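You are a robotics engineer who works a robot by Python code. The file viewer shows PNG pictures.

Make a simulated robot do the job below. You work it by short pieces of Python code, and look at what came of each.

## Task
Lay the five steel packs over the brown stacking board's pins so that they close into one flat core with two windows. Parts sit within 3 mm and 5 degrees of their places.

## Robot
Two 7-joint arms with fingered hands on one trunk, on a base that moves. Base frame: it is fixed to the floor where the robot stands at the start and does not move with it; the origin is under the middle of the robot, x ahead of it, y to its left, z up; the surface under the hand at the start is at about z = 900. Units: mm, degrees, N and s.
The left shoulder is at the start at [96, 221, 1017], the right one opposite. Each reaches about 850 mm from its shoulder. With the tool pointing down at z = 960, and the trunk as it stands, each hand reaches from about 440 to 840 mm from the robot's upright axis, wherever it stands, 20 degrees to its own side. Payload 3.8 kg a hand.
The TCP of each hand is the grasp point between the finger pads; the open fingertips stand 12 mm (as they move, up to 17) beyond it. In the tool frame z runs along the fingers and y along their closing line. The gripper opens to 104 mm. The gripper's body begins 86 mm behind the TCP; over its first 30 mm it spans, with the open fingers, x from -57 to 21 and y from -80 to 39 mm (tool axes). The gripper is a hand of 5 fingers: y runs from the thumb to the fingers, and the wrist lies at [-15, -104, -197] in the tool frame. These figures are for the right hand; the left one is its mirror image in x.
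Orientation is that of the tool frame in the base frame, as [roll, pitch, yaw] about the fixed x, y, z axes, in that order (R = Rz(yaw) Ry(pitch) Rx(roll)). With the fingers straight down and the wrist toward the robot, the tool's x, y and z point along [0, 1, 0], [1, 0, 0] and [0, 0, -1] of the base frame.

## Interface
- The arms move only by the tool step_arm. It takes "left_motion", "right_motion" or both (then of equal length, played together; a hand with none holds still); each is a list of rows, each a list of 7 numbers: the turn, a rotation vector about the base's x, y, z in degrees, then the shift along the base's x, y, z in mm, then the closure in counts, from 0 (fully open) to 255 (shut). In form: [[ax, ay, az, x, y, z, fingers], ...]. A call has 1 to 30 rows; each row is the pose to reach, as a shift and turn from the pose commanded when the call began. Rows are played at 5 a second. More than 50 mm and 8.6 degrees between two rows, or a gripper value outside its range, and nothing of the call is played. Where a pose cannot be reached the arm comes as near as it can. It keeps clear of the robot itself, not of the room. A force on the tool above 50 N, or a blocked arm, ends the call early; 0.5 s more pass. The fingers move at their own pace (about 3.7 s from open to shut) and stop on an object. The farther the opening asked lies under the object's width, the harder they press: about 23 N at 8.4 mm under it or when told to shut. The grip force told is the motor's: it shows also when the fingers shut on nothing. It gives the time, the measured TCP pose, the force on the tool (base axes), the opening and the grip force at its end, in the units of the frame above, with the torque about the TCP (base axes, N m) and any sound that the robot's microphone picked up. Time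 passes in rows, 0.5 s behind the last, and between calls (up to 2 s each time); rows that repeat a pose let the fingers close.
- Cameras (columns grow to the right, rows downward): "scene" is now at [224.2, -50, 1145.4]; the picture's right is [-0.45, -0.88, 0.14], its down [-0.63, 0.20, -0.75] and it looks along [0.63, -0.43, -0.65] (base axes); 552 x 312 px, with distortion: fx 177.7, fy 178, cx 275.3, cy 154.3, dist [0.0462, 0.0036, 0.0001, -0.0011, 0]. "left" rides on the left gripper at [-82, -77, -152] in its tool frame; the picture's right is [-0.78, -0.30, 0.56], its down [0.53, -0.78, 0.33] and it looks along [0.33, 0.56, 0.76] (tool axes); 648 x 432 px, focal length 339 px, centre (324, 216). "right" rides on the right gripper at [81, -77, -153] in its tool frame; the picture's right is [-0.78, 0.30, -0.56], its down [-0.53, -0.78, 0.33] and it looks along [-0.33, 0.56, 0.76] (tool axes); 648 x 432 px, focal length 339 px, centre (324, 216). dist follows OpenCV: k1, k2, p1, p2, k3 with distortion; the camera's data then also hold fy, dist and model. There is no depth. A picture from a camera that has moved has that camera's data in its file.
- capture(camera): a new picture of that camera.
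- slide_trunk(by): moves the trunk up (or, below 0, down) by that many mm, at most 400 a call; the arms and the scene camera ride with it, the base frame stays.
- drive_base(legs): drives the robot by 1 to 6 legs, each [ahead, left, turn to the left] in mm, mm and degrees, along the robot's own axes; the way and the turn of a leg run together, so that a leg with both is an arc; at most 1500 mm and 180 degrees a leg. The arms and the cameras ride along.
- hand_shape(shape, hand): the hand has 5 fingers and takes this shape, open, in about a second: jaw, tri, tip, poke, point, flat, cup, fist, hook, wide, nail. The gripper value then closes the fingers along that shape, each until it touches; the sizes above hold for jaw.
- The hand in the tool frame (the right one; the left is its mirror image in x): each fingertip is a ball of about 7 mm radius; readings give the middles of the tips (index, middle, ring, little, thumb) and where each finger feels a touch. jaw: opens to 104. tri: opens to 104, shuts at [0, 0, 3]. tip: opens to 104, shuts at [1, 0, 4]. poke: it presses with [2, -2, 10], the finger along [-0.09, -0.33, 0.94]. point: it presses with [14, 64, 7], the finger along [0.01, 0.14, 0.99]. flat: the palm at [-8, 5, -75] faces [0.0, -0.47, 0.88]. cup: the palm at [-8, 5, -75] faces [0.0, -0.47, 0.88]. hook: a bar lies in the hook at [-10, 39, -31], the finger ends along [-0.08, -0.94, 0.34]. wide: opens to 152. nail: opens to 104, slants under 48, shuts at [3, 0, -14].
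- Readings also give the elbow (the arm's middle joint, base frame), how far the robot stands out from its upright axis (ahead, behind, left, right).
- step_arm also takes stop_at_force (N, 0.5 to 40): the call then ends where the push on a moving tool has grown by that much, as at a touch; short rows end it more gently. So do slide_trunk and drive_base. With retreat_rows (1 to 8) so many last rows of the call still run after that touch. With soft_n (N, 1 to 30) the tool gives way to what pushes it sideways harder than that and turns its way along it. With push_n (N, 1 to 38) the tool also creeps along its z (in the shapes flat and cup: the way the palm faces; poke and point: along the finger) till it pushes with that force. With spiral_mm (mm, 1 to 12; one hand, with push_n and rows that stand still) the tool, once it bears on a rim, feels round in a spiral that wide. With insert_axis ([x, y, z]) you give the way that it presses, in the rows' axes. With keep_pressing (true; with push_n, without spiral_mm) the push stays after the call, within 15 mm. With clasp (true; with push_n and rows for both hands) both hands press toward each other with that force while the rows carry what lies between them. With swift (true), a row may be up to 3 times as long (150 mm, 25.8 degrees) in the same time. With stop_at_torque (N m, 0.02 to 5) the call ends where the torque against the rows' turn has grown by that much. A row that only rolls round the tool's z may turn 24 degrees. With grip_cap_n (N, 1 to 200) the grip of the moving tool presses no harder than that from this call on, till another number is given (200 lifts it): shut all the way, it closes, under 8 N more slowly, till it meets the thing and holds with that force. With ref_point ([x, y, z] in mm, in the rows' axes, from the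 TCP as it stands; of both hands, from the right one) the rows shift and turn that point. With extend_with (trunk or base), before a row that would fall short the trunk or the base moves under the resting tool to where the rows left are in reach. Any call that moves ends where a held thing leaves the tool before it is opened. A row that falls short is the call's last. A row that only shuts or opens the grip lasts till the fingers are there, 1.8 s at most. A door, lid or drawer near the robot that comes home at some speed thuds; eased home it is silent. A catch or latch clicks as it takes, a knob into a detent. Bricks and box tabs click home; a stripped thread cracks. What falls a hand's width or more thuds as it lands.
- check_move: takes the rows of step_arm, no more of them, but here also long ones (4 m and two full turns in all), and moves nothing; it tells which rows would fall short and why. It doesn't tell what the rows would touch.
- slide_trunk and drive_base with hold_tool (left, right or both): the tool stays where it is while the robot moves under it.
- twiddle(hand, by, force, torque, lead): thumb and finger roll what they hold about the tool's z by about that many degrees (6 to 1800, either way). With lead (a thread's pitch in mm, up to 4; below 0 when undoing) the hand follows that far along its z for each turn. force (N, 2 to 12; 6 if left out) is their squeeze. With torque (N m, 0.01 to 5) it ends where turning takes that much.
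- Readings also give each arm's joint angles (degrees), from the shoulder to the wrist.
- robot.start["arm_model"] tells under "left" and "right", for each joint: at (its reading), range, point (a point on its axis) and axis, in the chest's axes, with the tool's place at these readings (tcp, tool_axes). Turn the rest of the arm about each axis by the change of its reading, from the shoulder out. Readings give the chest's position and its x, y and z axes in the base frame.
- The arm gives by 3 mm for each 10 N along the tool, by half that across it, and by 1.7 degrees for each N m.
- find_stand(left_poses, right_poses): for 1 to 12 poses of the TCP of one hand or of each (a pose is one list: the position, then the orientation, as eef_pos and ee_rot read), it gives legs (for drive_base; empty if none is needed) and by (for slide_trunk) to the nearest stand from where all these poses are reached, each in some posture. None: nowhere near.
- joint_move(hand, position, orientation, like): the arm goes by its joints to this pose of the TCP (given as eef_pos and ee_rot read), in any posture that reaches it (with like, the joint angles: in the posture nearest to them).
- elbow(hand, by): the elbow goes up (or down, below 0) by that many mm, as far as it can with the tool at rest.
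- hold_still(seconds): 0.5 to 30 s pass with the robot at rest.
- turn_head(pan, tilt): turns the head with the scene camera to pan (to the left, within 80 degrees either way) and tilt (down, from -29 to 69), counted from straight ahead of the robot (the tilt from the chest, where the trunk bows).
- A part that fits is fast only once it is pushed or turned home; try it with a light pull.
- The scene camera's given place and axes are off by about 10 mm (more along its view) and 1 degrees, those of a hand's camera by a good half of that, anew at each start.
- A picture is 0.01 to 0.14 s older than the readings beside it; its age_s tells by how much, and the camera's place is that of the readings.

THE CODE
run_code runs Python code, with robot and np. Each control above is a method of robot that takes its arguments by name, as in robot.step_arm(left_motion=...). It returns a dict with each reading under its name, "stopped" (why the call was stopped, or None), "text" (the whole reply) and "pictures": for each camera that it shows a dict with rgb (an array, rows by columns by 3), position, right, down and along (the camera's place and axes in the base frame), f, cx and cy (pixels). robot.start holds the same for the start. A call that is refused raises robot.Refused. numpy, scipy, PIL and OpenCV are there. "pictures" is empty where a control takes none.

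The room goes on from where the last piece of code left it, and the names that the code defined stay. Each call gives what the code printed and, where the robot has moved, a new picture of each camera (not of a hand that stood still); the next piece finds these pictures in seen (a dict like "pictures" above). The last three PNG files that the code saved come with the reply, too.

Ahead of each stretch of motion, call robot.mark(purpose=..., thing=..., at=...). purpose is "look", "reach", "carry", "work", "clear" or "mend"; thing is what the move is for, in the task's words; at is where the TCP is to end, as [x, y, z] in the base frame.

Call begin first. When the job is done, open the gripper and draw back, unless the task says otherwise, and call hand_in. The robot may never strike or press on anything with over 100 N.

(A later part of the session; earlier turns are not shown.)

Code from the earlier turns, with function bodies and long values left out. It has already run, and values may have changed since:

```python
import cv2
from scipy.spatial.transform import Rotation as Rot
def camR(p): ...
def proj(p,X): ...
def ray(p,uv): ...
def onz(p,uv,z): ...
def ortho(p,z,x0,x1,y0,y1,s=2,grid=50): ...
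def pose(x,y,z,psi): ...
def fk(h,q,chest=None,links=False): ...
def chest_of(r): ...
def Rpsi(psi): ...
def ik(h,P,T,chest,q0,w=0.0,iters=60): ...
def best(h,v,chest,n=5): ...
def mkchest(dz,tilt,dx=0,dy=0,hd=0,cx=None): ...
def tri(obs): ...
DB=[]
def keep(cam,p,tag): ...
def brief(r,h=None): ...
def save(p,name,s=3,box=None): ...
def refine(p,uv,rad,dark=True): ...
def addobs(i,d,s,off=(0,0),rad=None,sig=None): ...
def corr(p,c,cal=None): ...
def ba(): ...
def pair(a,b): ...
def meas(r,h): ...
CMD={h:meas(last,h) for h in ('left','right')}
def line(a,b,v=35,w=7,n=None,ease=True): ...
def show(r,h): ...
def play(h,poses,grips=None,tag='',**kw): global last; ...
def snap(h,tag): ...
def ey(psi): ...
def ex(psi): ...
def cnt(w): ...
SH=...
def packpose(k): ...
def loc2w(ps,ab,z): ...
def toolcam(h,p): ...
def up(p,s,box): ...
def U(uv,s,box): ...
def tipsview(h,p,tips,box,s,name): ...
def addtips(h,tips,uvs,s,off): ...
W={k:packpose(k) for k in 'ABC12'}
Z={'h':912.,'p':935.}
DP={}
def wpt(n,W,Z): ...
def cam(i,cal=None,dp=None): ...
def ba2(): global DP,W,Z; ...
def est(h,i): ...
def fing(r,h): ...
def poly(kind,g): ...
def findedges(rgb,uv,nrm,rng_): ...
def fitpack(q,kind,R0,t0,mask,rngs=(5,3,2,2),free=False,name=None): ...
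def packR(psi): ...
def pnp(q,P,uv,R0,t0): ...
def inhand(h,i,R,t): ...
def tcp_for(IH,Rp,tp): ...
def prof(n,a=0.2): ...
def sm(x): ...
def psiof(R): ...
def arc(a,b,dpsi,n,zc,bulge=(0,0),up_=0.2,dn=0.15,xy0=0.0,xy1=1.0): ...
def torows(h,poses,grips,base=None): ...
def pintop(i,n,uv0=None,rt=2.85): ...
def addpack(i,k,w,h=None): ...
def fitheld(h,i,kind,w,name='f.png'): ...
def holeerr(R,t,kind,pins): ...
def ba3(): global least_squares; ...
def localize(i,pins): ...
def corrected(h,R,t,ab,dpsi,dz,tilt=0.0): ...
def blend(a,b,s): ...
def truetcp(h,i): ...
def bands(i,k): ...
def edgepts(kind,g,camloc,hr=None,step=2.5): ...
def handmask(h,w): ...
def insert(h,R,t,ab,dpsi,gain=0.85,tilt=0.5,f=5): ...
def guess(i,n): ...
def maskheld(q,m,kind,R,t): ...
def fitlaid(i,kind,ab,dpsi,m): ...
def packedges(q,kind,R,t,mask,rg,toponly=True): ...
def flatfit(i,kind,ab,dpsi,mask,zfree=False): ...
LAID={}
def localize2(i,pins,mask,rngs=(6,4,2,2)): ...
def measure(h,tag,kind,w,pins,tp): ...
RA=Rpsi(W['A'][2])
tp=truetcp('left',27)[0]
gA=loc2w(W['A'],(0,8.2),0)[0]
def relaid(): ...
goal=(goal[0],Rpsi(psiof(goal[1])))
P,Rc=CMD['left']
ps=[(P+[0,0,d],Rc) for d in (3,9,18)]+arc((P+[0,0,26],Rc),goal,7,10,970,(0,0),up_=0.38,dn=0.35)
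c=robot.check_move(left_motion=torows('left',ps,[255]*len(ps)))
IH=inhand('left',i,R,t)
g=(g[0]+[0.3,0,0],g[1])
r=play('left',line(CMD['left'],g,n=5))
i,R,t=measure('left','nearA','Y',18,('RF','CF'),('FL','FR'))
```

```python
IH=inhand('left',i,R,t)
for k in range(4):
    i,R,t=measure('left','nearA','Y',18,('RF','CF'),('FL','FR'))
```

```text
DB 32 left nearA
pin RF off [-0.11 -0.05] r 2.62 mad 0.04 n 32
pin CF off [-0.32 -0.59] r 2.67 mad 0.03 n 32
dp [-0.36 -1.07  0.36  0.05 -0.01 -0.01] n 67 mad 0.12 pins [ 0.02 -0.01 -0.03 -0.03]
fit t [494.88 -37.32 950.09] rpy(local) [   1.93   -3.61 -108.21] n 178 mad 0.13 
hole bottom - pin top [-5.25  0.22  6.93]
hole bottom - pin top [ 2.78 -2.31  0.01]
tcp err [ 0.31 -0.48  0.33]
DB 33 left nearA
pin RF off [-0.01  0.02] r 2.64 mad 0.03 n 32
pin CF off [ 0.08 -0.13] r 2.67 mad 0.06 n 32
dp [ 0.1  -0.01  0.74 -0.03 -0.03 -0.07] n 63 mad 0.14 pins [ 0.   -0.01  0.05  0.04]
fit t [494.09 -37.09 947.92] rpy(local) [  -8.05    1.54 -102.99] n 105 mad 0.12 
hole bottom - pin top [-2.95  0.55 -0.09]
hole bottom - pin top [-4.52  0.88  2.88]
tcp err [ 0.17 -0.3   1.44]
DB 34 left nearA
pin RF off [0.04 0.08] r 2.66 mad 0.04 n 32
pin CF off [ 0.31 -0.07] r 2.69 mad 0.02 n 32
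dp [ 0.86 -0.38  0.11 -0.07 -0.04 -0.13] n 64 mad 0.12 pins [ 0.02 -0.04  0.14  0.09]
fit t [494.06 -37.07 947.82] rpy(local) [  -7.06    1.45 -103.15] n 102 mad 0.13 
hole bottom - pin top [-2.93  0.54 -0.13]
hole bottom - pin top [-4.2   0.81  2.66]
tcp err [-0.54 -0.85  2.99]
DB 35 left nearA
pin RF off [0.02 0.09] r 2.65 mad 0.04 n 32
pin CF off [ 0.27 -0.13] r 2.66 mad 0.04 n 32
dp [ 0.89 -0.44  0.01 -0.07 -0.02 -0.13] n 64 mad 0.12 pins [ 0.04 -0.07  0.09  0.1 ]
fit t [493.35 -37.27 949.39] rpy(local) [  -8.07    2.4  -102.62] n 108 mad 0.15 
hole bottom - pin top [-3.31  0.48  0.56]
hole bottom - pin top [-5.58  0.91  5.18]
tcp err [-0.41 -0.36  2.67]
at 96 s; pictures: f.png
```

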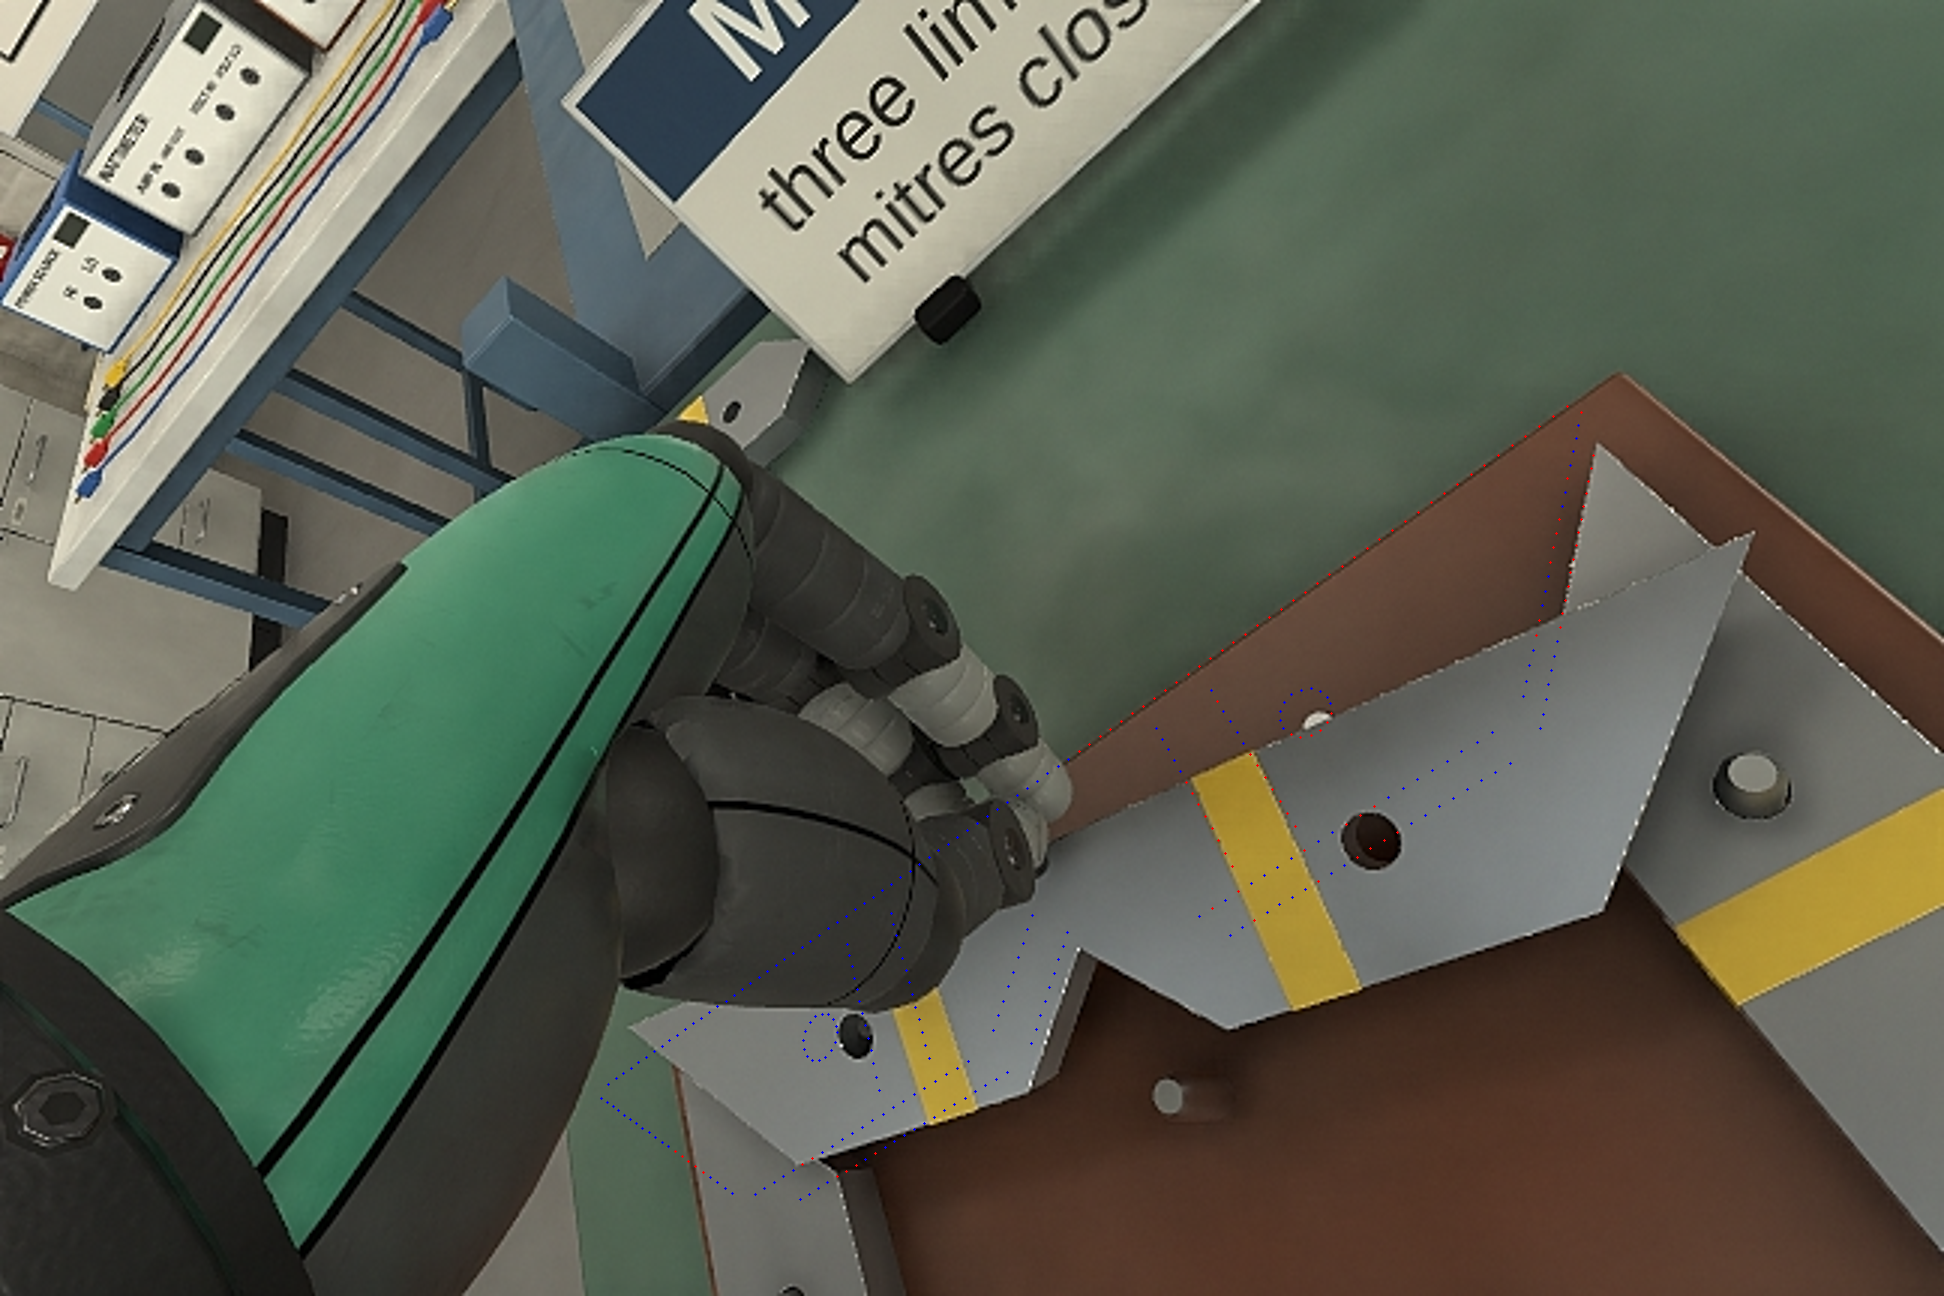

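```python
i=snap('left','slip'); j=snap('right','slip'); k=snap('scene','slip')
save(DB[j]['p'],'r.png',4,(0,0,400,220))
DP[i]=DP[35].copy()
R,t=pnp(cam(i),[(119.5,20,0),(79.6,-20,0),(55,0,0),(20.4,-20,0),(0,0.4,0),(-20.4,-20,0),(-55,0,0),(-79.6,-20,0),(-119.5,20,0)],[(1755,531),(1604,910),(1371,841),(1228,1028),(1079,947),(1026,1093),(855,1035),(798,1164),(628,1026)],packR(-20),np.array([485,-35,940.]))
localize2(i,('RF','CF'),maskheld(cam(i),handmask('left',18),'Y',R,t),(3,2,2))
m0=np.zeros((432,648),np.uint8); cv2.fillPoly(m0,[np.round(np.array([(0,700),(740,420),(1040,680),(1085,800),(1050,900),(930,1015),(640,1005),(500,1296),(0,1296)])/3).astype(np.int32)],1)
R,t=fitpack(cam(i),'Y',R,t,m0,rngs=(4,3,2,2),name='f.png'); holeerr(R,t,'Y',('FL','FR'))
Rb=packR(W['board'][2]); cb=np.array([*W['board'][:2],Z['p']-20])
print('in board frame (x right,y far,z up)',Rb.T@(t-cb),Rot.from_matrix(Rb.T@R).as_euler('xyz',degrees=True))
for v in SH['Y']: print(v,Rb.T@(R@[*v,-12]+t-cb))
for n in ('FL','FR','CF','RF','LF'): print(n,'pin top in pack frame',R.T@(wpt('p'+n,W,Z)-t))
Rs,ts=R,t
```

```text
DB 36 left slip
DB 37 right slip
DB 38 scene slip
pin RF off [0.06 0.09] r 2.66 mad 0.04 n 32
pin CF off [0.2  0.02] r 2.67 mad 0.04 n 32
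dp [ 0.33 -0.63  0.75 -0.03 -0.06 -0.1 ] n 75 mad 0.11 pins [ 0.06 -0.01  0.12  0.02]
fit t [483.93 -32.06 933.63] rpy(local) [   1.3    -3.47 -117.72] n 159 mad 0.12 
hole bottom - pin top [-24.82   9.09  -9.66]
hole bottom - pin top [ -0.03  -0.52 -16.32]
in board frame (x right,y far,z up) [-1.96 66.82 18.98] [  1.3   -3.47 -13.89]
[120.  20.] [119.86  57.56  14.72]
[-120.   20.] [-112.7   115.09    0.21]
[-80. -20.] [-83.49  66.67   1.72]
[-20. -20.] [-25.35  52.29   5.35]
[0. 0.] [-1.19 66.91  7.01]
[ 20. -20.] [13.41 42.7   7.77]
[ 80. -20.] [71.55 28.32 11.39]
FL pin top in pack frame [-54.49   0.16   4.32]
FR pin top in pack frame [52.1  26.42 -2.74]
CF pin top in pack frame [  8.39 -25.54   1.09]
RF pin top in pack frame [105.29  -1.67  -5.33]
LF pin top in pack frame [-88.5  -49.42   7.5 ]
at 98 s; pictures: r.png, f.png
```

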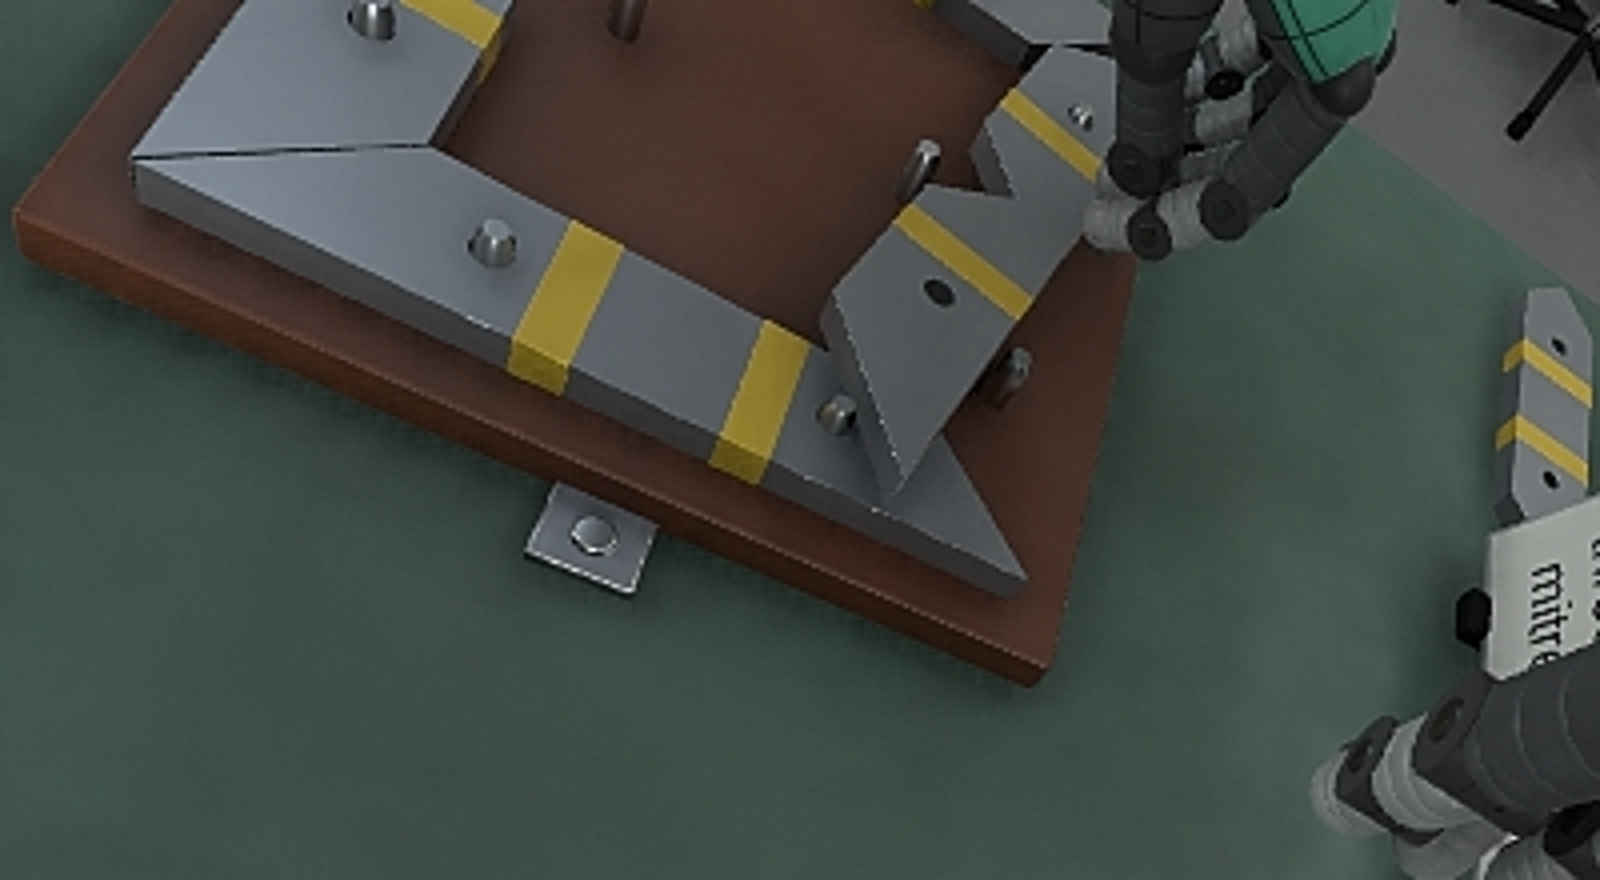

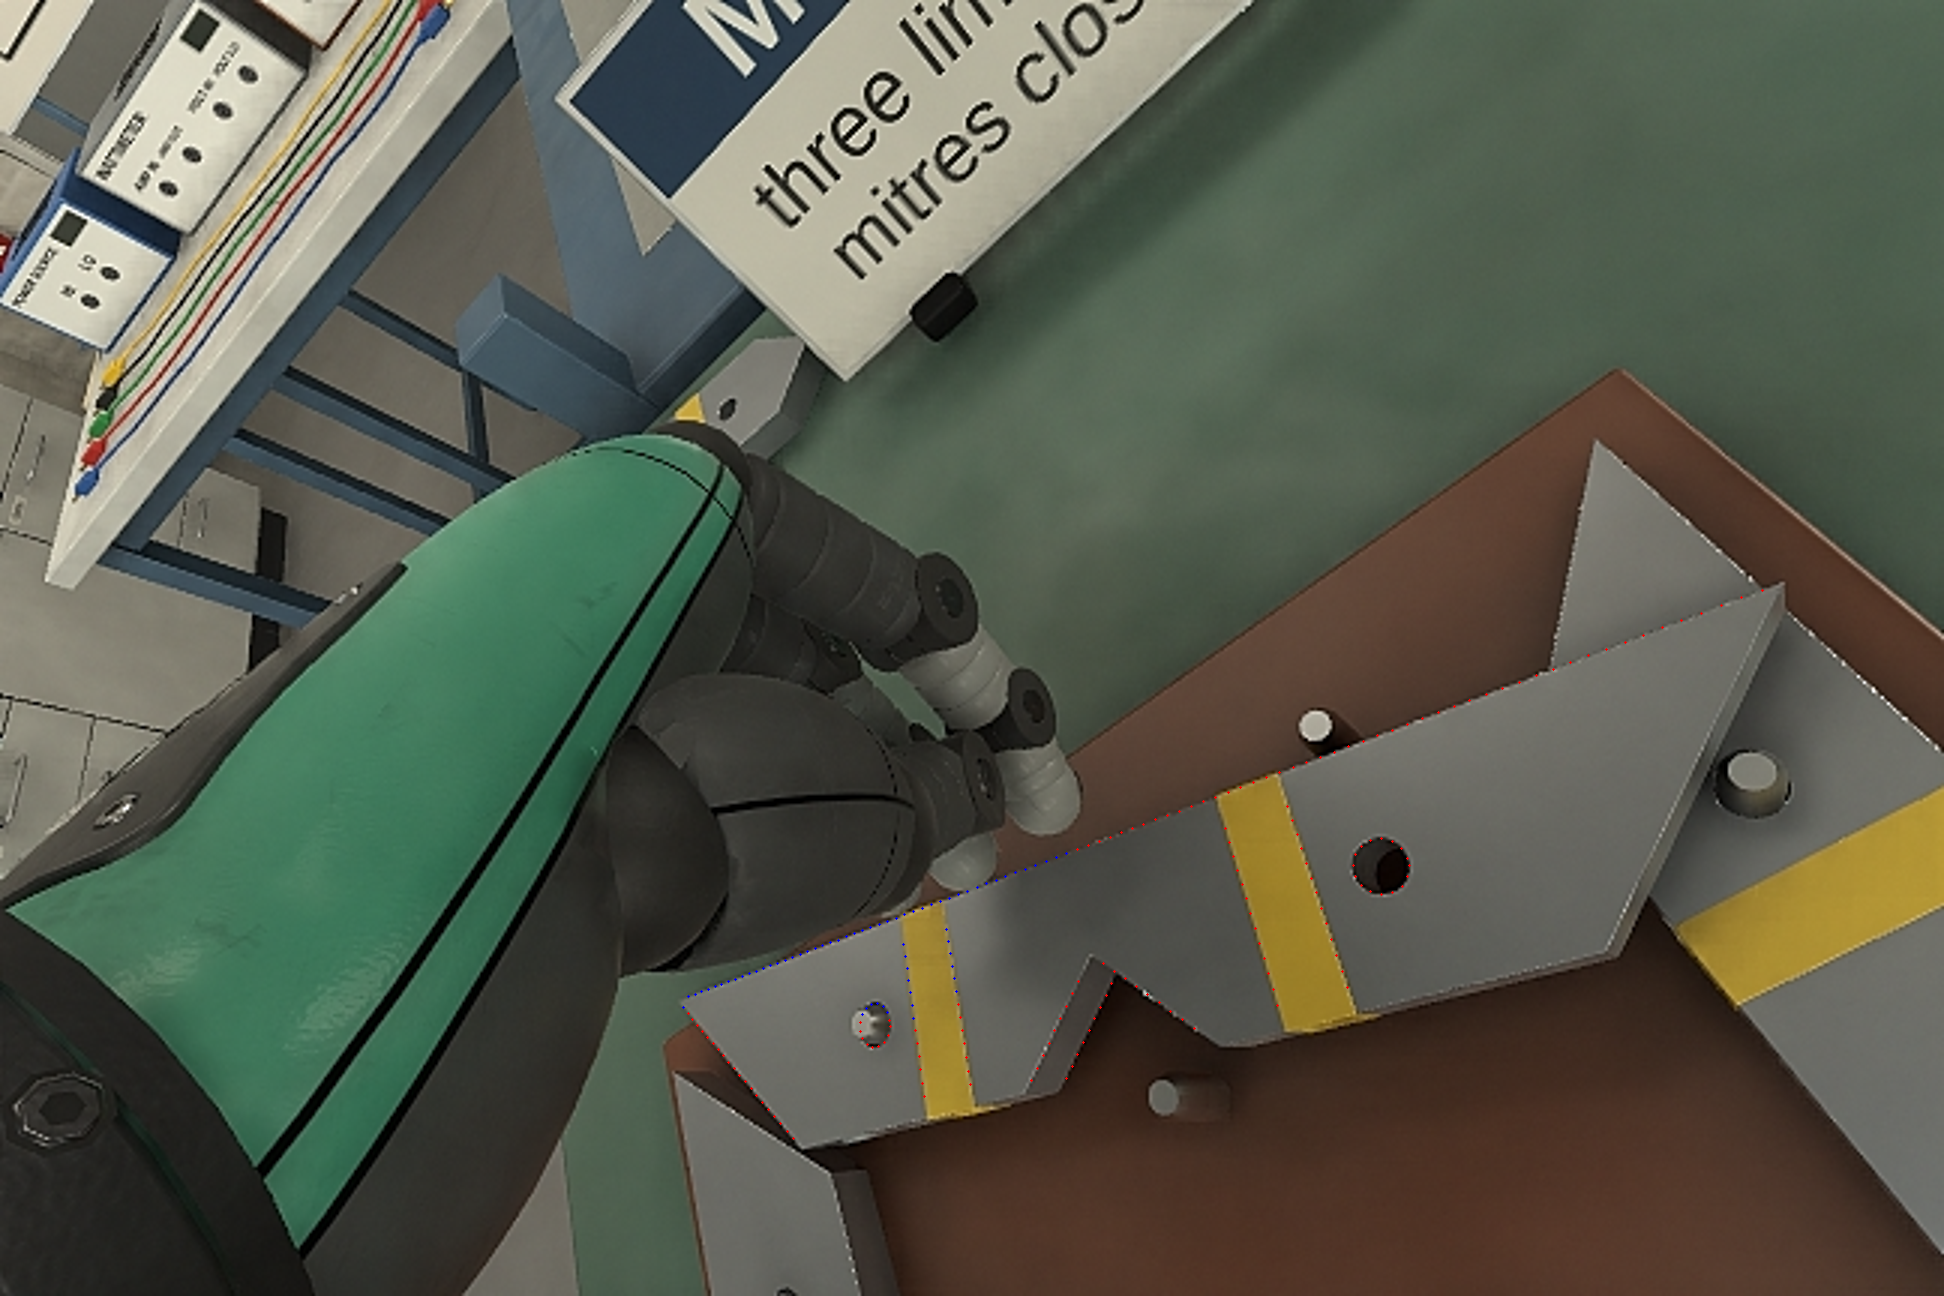

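```python
IH0=(Rpsi(0).T@packR(0),None)
Rg=Rs@IH0[0].T; Pg=ts+Rs@[0,8.5,-2.0]; print(Pg,Rot.from_matrix(Rg).as_euler('xyz',degrees=True))
robot.mark(purpose='mend',thing='steel pack (far yoke, slipped)',at=[float(x) for x in Pg])
r=play('left',line(CMD['left'],(np.r_[Pg[:2],955],Rg),n=7),cnt(33)); print(r['text'])
i=snap('left','overA2')
localize2(i,('RF','CF'),maskheld(cam(i),handmask('left',33),'Y',Rs,ts))
R,t=fitpack(cam(i),'Y',Rs,ts,handmask('left',33),rngs=(4,3,2,2),name='f.png')
tp,tR=truetcp('left',i); print('tcp',tp,tp-CMD['left'][0],'in pack',R.T@(tp-t))
for f in r['left_fingertips']: print(R.T@(tR@f+tp+[0,0,Pg[2]-tp[2]]-t))
tipsview('left',DB[i]['p'],r['left_fingertips'],(260,180,440,380),6,'t1.png')
```

```text
[491.44 -36.13 931.83] [178.7    3.47  62.28]
left t 100.4 pos [489.4 -35.  956.9] rot [178.7, 3.6, 62.6] F [0.7, 0.8, -0.1] M [0.03, -0.01, 0.01] w 34.4 gf 0.1 stopped None
clock: 100.4
left_eef_pos: [489.4, -35.0, 956.9]
left_ee_rot: [178.7, 3.6, 62.6]
left_contact_force: [0.7, 0.8, -0.1]
left_ft_torque: [0.03, -0.01, 0.01]
left_gripper_width: 34.4
left_grip_force: 0.1
left_shape: jaw
left_fingertips: [[-7.0, 23.3, 4.2], [11.1, 22.8, 3.7], [28.4, 22.9, -0.7], [42.7, 25.5, -12.1], [-0.4, -24.1, 3.5]]
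left_joint angles: [47.3, 22.8, -73.5, 86.8, 30.0, -52.4, 41.6]
left_elbow: [223.0, 307.4, 1194.0]
right_eef_pos: [449.7, -329.8, 1071.9]
right_ee_rot: [179.8, 0.2, 152.0]
right_contact_force: [-0.7, 0.2, 0.5]
right_ft_torque: [-0.02, 0.0, 0.01]
right_gripper_width: 97.1
right_grip_force: 0.0
right_shape: jaw
right_fingertips: [[5.4, 57.0, 3.0], [-11.3, 59.3, 3.4], [-27.9, 60.2, -0.2], [-43.2, 57.1, -19.2], [-0.6, -58.6, 1.4]]
right_joint angles: [35.2, 72.1, -42.3, 94.2, 104.7, -61.0, -55.0]
right_elbow: [90.7, -494.4, 1300.7]
left joints allow a turn about the tool's z of: [90.0, -100.0]
trunk travel left (down, up): [-449.0, 8.0]
robot x, y, heading: [-2.3, -2.1, -0.2]
stands out: [557.0, 327.0, 381.0, 560.0]
chest position: [-30.3, -0.5, 1378.3]
chest axes: [[1.0, 0.0, -0.0006], [0.0, 1.0, 0.0001], [0.0006, -0.0001, 1.0]]
head pan, tilt: [-15.0, 55.0]
DB 39 left overA2
pin RF off [ 0.08 -0.07] r 2.65 mad 0.06 n 32
pin CF off [ 0.05 -0.05] r 2.66 mad 0.08 n 32
dp [-0.03 -0.42  0.19 -0.02 -0.03 -0.06] n 111 mad 0.10 pins [ 0.05  0.1  -0.02  0.02]
fit t [483.96 -31.99 933.55] rpy(local) [   1.38   -3.15 -117.57] n 195 mad 0.11 
tcp [491.62 -36.37 956.26] [ 0.18 -0.24  1.26] in pack [ 1.58  9.36 22.43]
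[ 7.27 32.08 -6.07]
[-10.84  31.58  -5.73]
[-28.18  31.67  -1.49]
[-42.58  34.25   9.79]
[  0.67 -15.32  -5.48]
at 101 s; pictures: scene, left, f.png, t1.png
```

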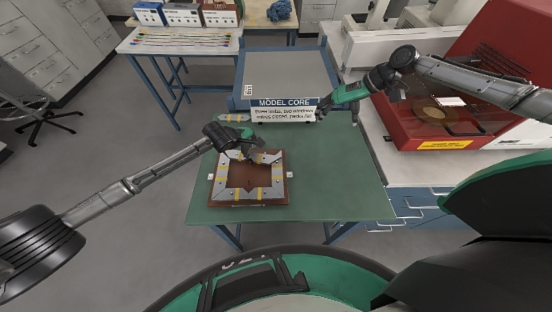

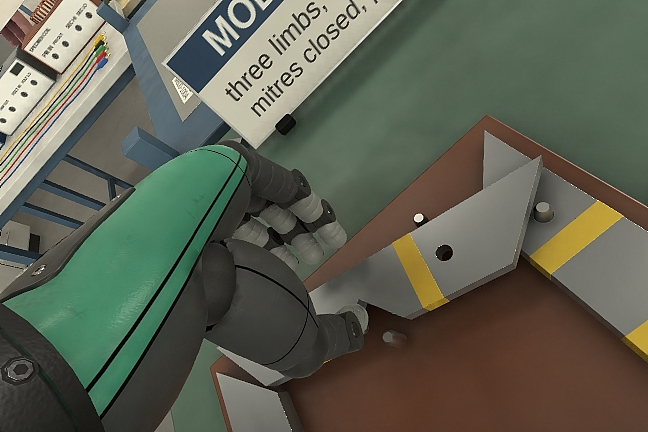

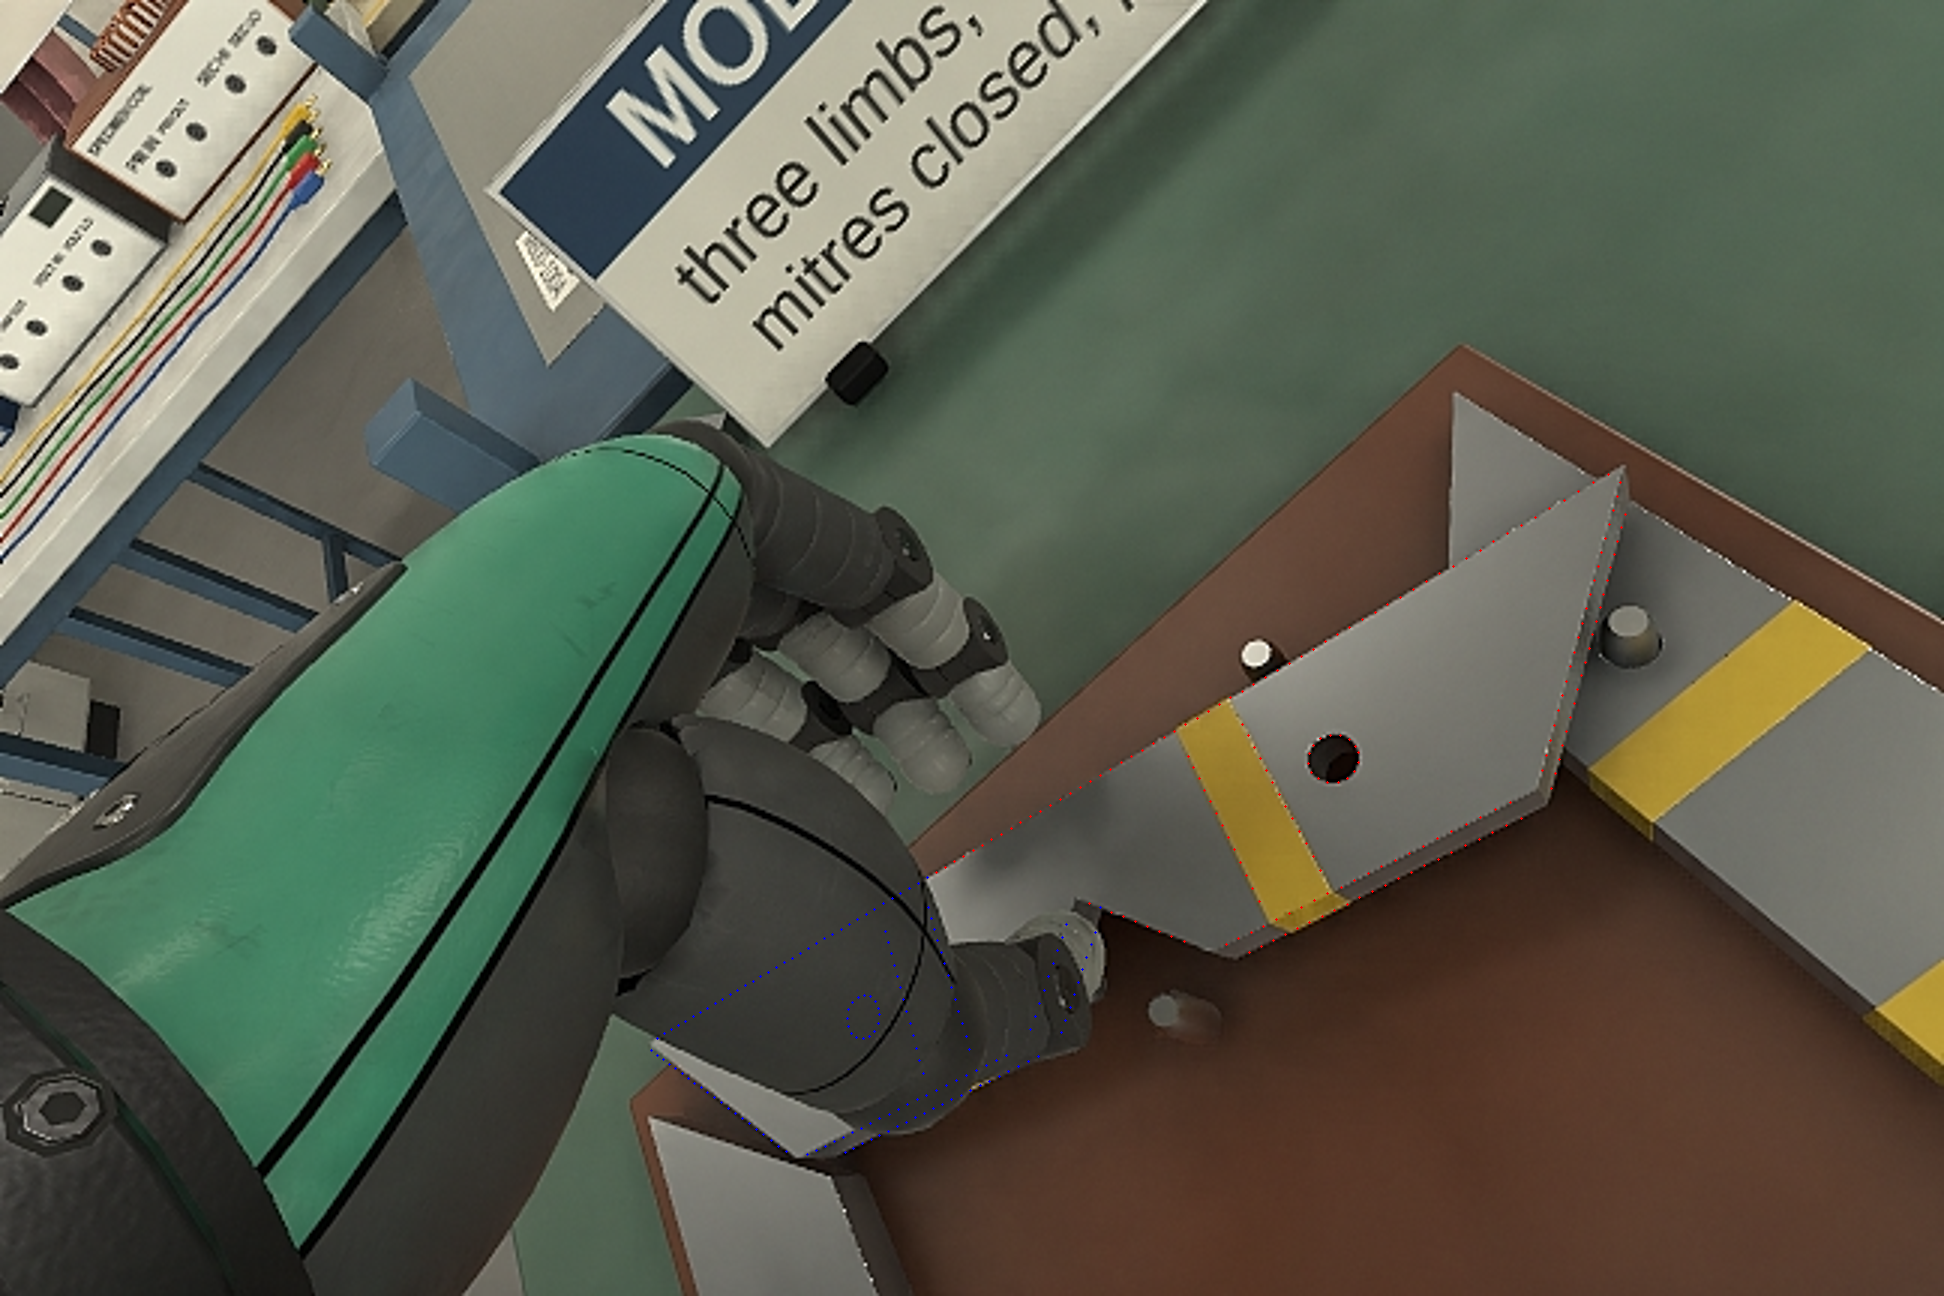

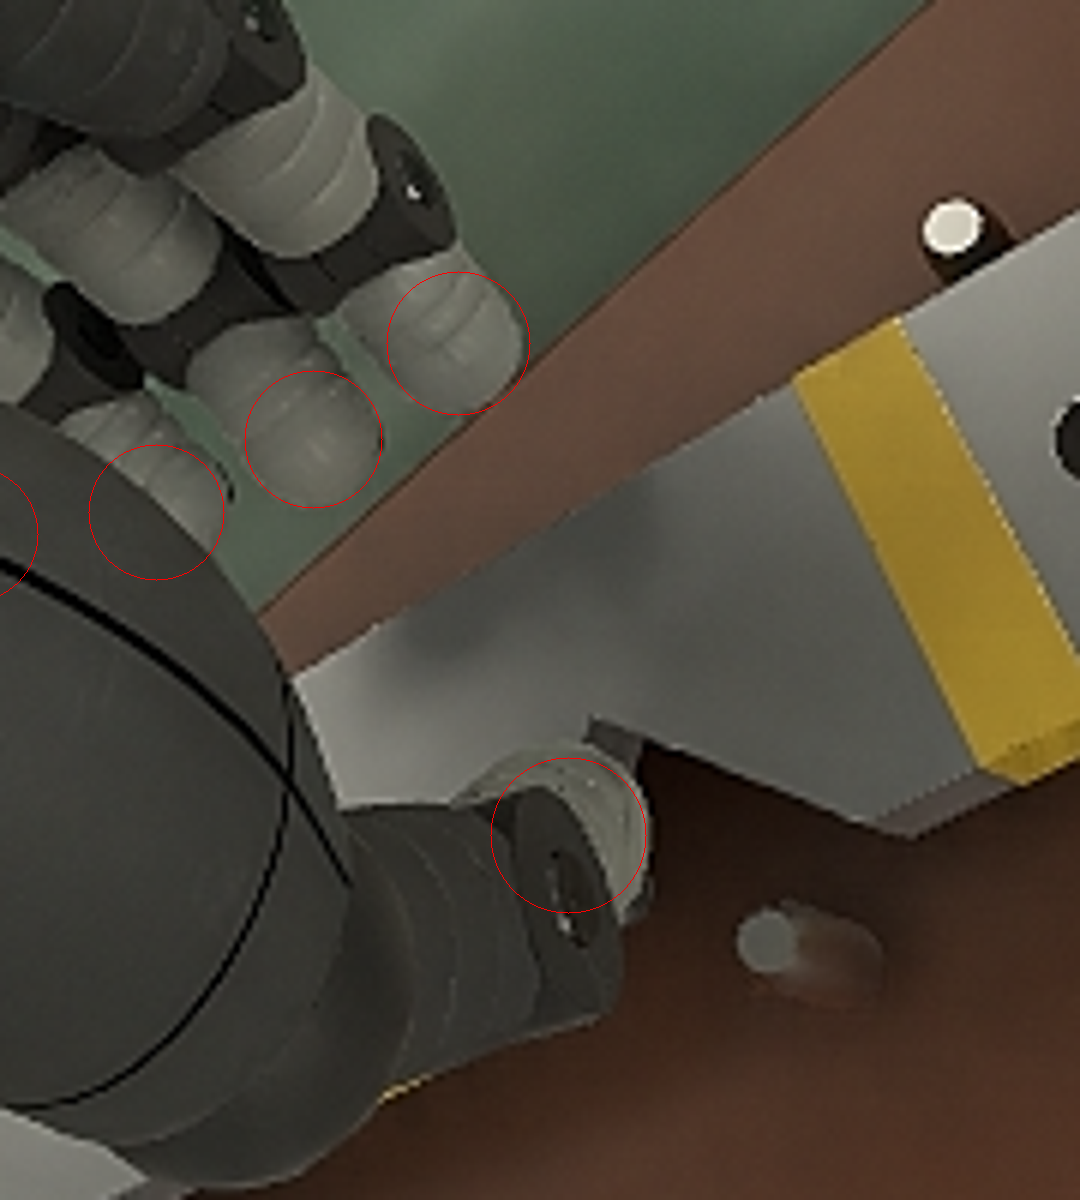

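```python
Rs,ts=R,t
P1=Pg+Rs@[-0.8,1.2,0]+[0,0,-0.9]
r=play('left',[(np.r_[P1[:2],z],Rg) for z in (951,947,944,941.5,939,937,935,933.3,932,P1[2])],stop_at_force=4); fing(r,'left')
i=snap('left','atA2')
localize2(i,('RF','FR'),maskheld(cam(i),handmask('left',33),'Y',Rs,ts))
R,t=fitpack(cam(i),'Y',Rs,ts,handmask('left',33),rngs=(4,3,2,2),name='f.png')
tp,tR=truetcp('left',i); print('tcp',tp,tp-CMD['left'][0],'in pack',R.T@(tp-t))
for f in r['left_fingertips']: print(R.T@(tR@f+tp-t))
```

```text
left t 105.2 pos [490.8 -36.2 933.2] rot [178.7, 3.6, 62.6] F [0.5, -0.5, 0.5] M [0.0, 0.01, -0.02] w 34.5 gf 0.0 stopped None
['left_fingertips: [[-7.0, 23.3, 4.2], [11.1, 22.8, 3.7], [28.4, 22.9, -0.7], [42.7, 25.5, -12.1], [-0.4, -24.1, 3.5]]']
DB 40 left atA2
pin RF off [ 0.11 -0.08] r 2.66 mad 0.04 n 32
pin FR off [ 0.17 -0.02] r 2.69 mad 0.04 n 32
dp [ 0.28 -0.33  0.73 -0.03 -0.04 -0.06] n 124 mad 0.11 pins [0.04 0.11 0.09 0.07]
fit t [483.93 -31.96 933.54] rpy(local) [   0.98   -3.18 -117.5 ] n 176 mad 0.14 
tcp [492.71 -37.08 931.98] [-0.16 -1.11  1.07] in pack [ 0.4  10.13 -1.75]
[ 7.45 33.45 -5.73]
[-10.65  32.96  -5.38]
[-27.99  33.04  -1.13]
[-42.39  35.57  10.17]
[  0.82 -13.95  -5.43]
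at 106 s; pictures: scene, left, f.png
```

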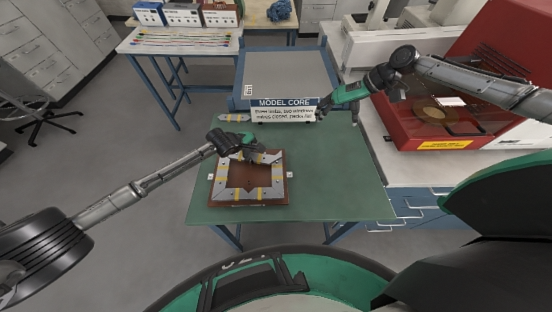

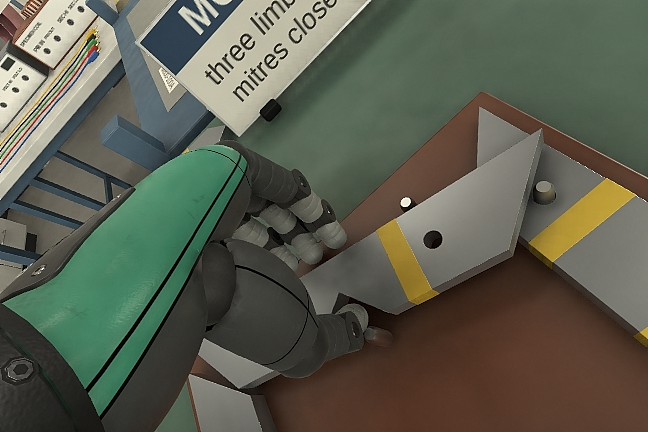

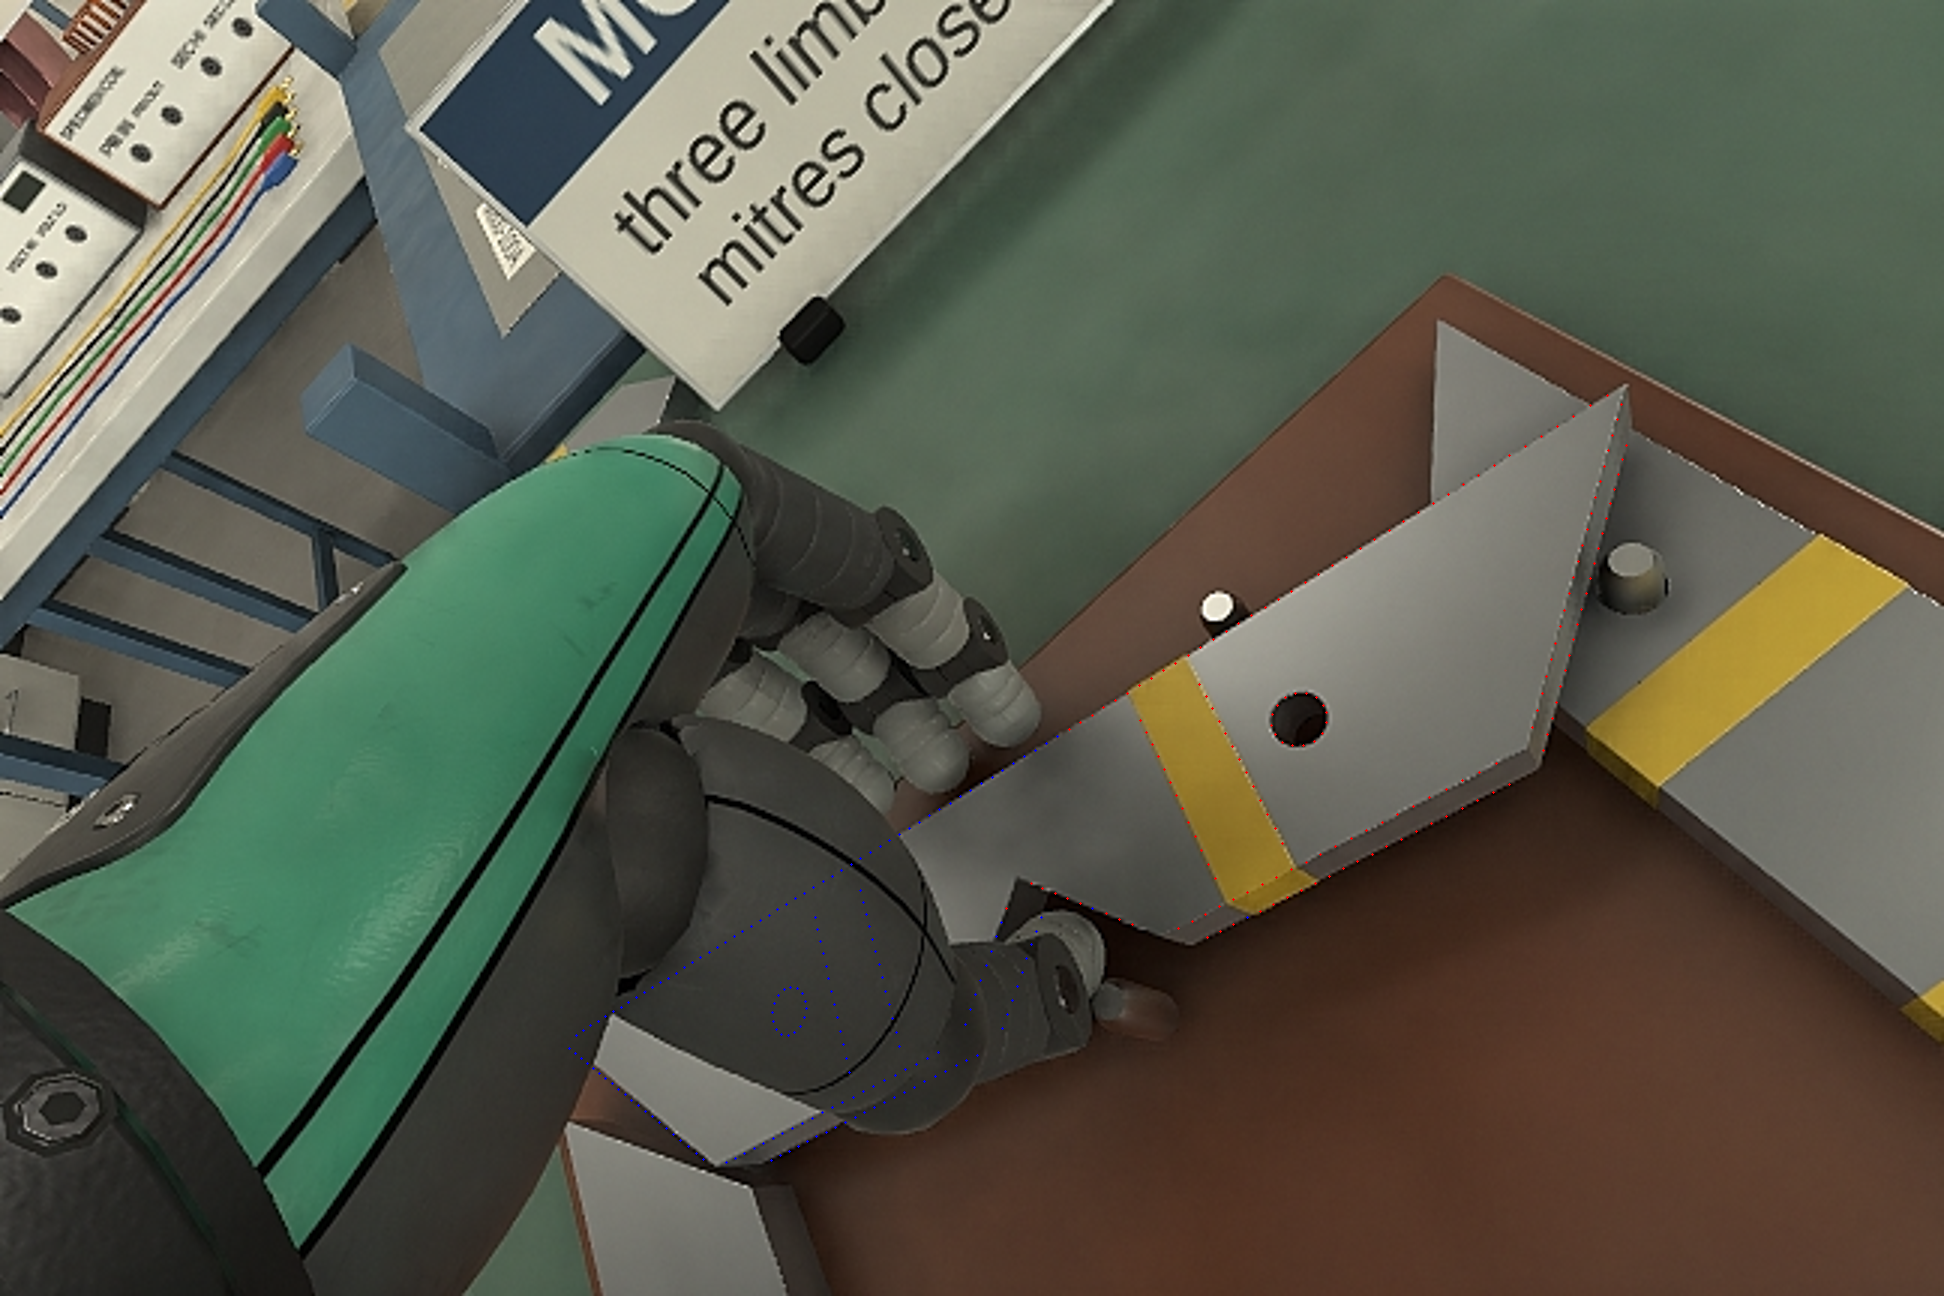

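```python
P2=P1+Rs@[-0.3,-1.0,0]+[0,0,-0.7]
r=play('left',[(P2,Rg)]*3,[200,230,255]); fing(r,'left')
i=snap('left','gripA2'); DP[i]=np.zeros(6)
R,t=fitpack(cam(i),'Y',Rs,ts,handmask('left',18),rngs=(5,3,2,2)); IH=inhand('left',i,R,t); print(IH[1])
assert 14<r['left_gripper_width']<24
Rl=Rpsi(psiof(Rg))
ps=[(P2+[0,0,d],blend((P2,Rg),(P2,Rl),s)[1]) for d,s in ((1.5,.1),(3.5,.35),(5.5,.6),(8,.85),(11,1),(15,1),(19,1),(23,1),(25,1))]
r=play('left',ps,stop_at_force=14); fing(r,'left')
i,R,t=measure('left','liftA2','Y',18,('CF',),('FL','FR')); print(inhand('left',i,R,t)[1])
```

```text
left t 108.9 pos [491.  -35.4 932.3] rot [178.6, 3.5, 62.4] F [0.4, 0.2, -0.9] M [-0.02, -0.01, -0.08] w 18.0 gf 23.2 stopped None
['left_fingertips: [[-7.3, 15.1, 3.9], [11.1, 15.6, 4.0], [27.4, 15.4, 0.2], [42.0, 14.1, -11.5], [0.3, -16.4, 2.8]]', 'left_touch: [[-6.7, 10.1, 3.8], [11.0, 11.0, 3.7], [28.1, 11.2, -0.4], -, [-0.1, -12.3, 2.0]]']
DB 41 left gripA2
fit t [483.48 -32.31 934.54] rpy(local) [   1.15   -3.34 -117.58] n 186 mad 0.11 
[-0.82 -8.58 -2.12]
left t 111.4 pos [490.1 -33.9 957.8] rot [179.8, 0.1, 62.7] F [-0.4, 0.3, -7.1] M [0.01, -0.07, -0.03] w 16.7 gf 22.9 stopped None
['left_fingertips: [[-7.4, 15.7, 3.9], [11.2, 15.5, 4.2], [26.7, 13.6, 0.0], [42.0, 14.1, -11.5], [-1.7, -16.2, 2.1]]', 'left_touch: [[-6.9, 11.1, 3.2], [10.1, 10.2, 4.3], [26.7, 9.3, 0.3], -, [-1.4, -11.7, 2.0]]']
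DB 42 left liftA2
pin CF off [0.15 0.2 ] r 2.67 mad 0.09 n 32
dp [ 0.46 -0.49  1.36 -0.01 -0.05 -0.06] n 83 mad 0.09 pins [ 0.13 -0.05]
fit t [483.24 -32.57 958.33] rpy(local) [   1.28    1.1  -113.87] n 151 mad 0.12 
hole bottom - pin top [-21.79   7.77  10.63]
hole bottom - pin top [-3.57  1.53 12.75]
tcp err [0.23 0.18 2.05]
[-2.01 -7.47 -0.31]
at 112 s; pictures: scene, left, f.png
```

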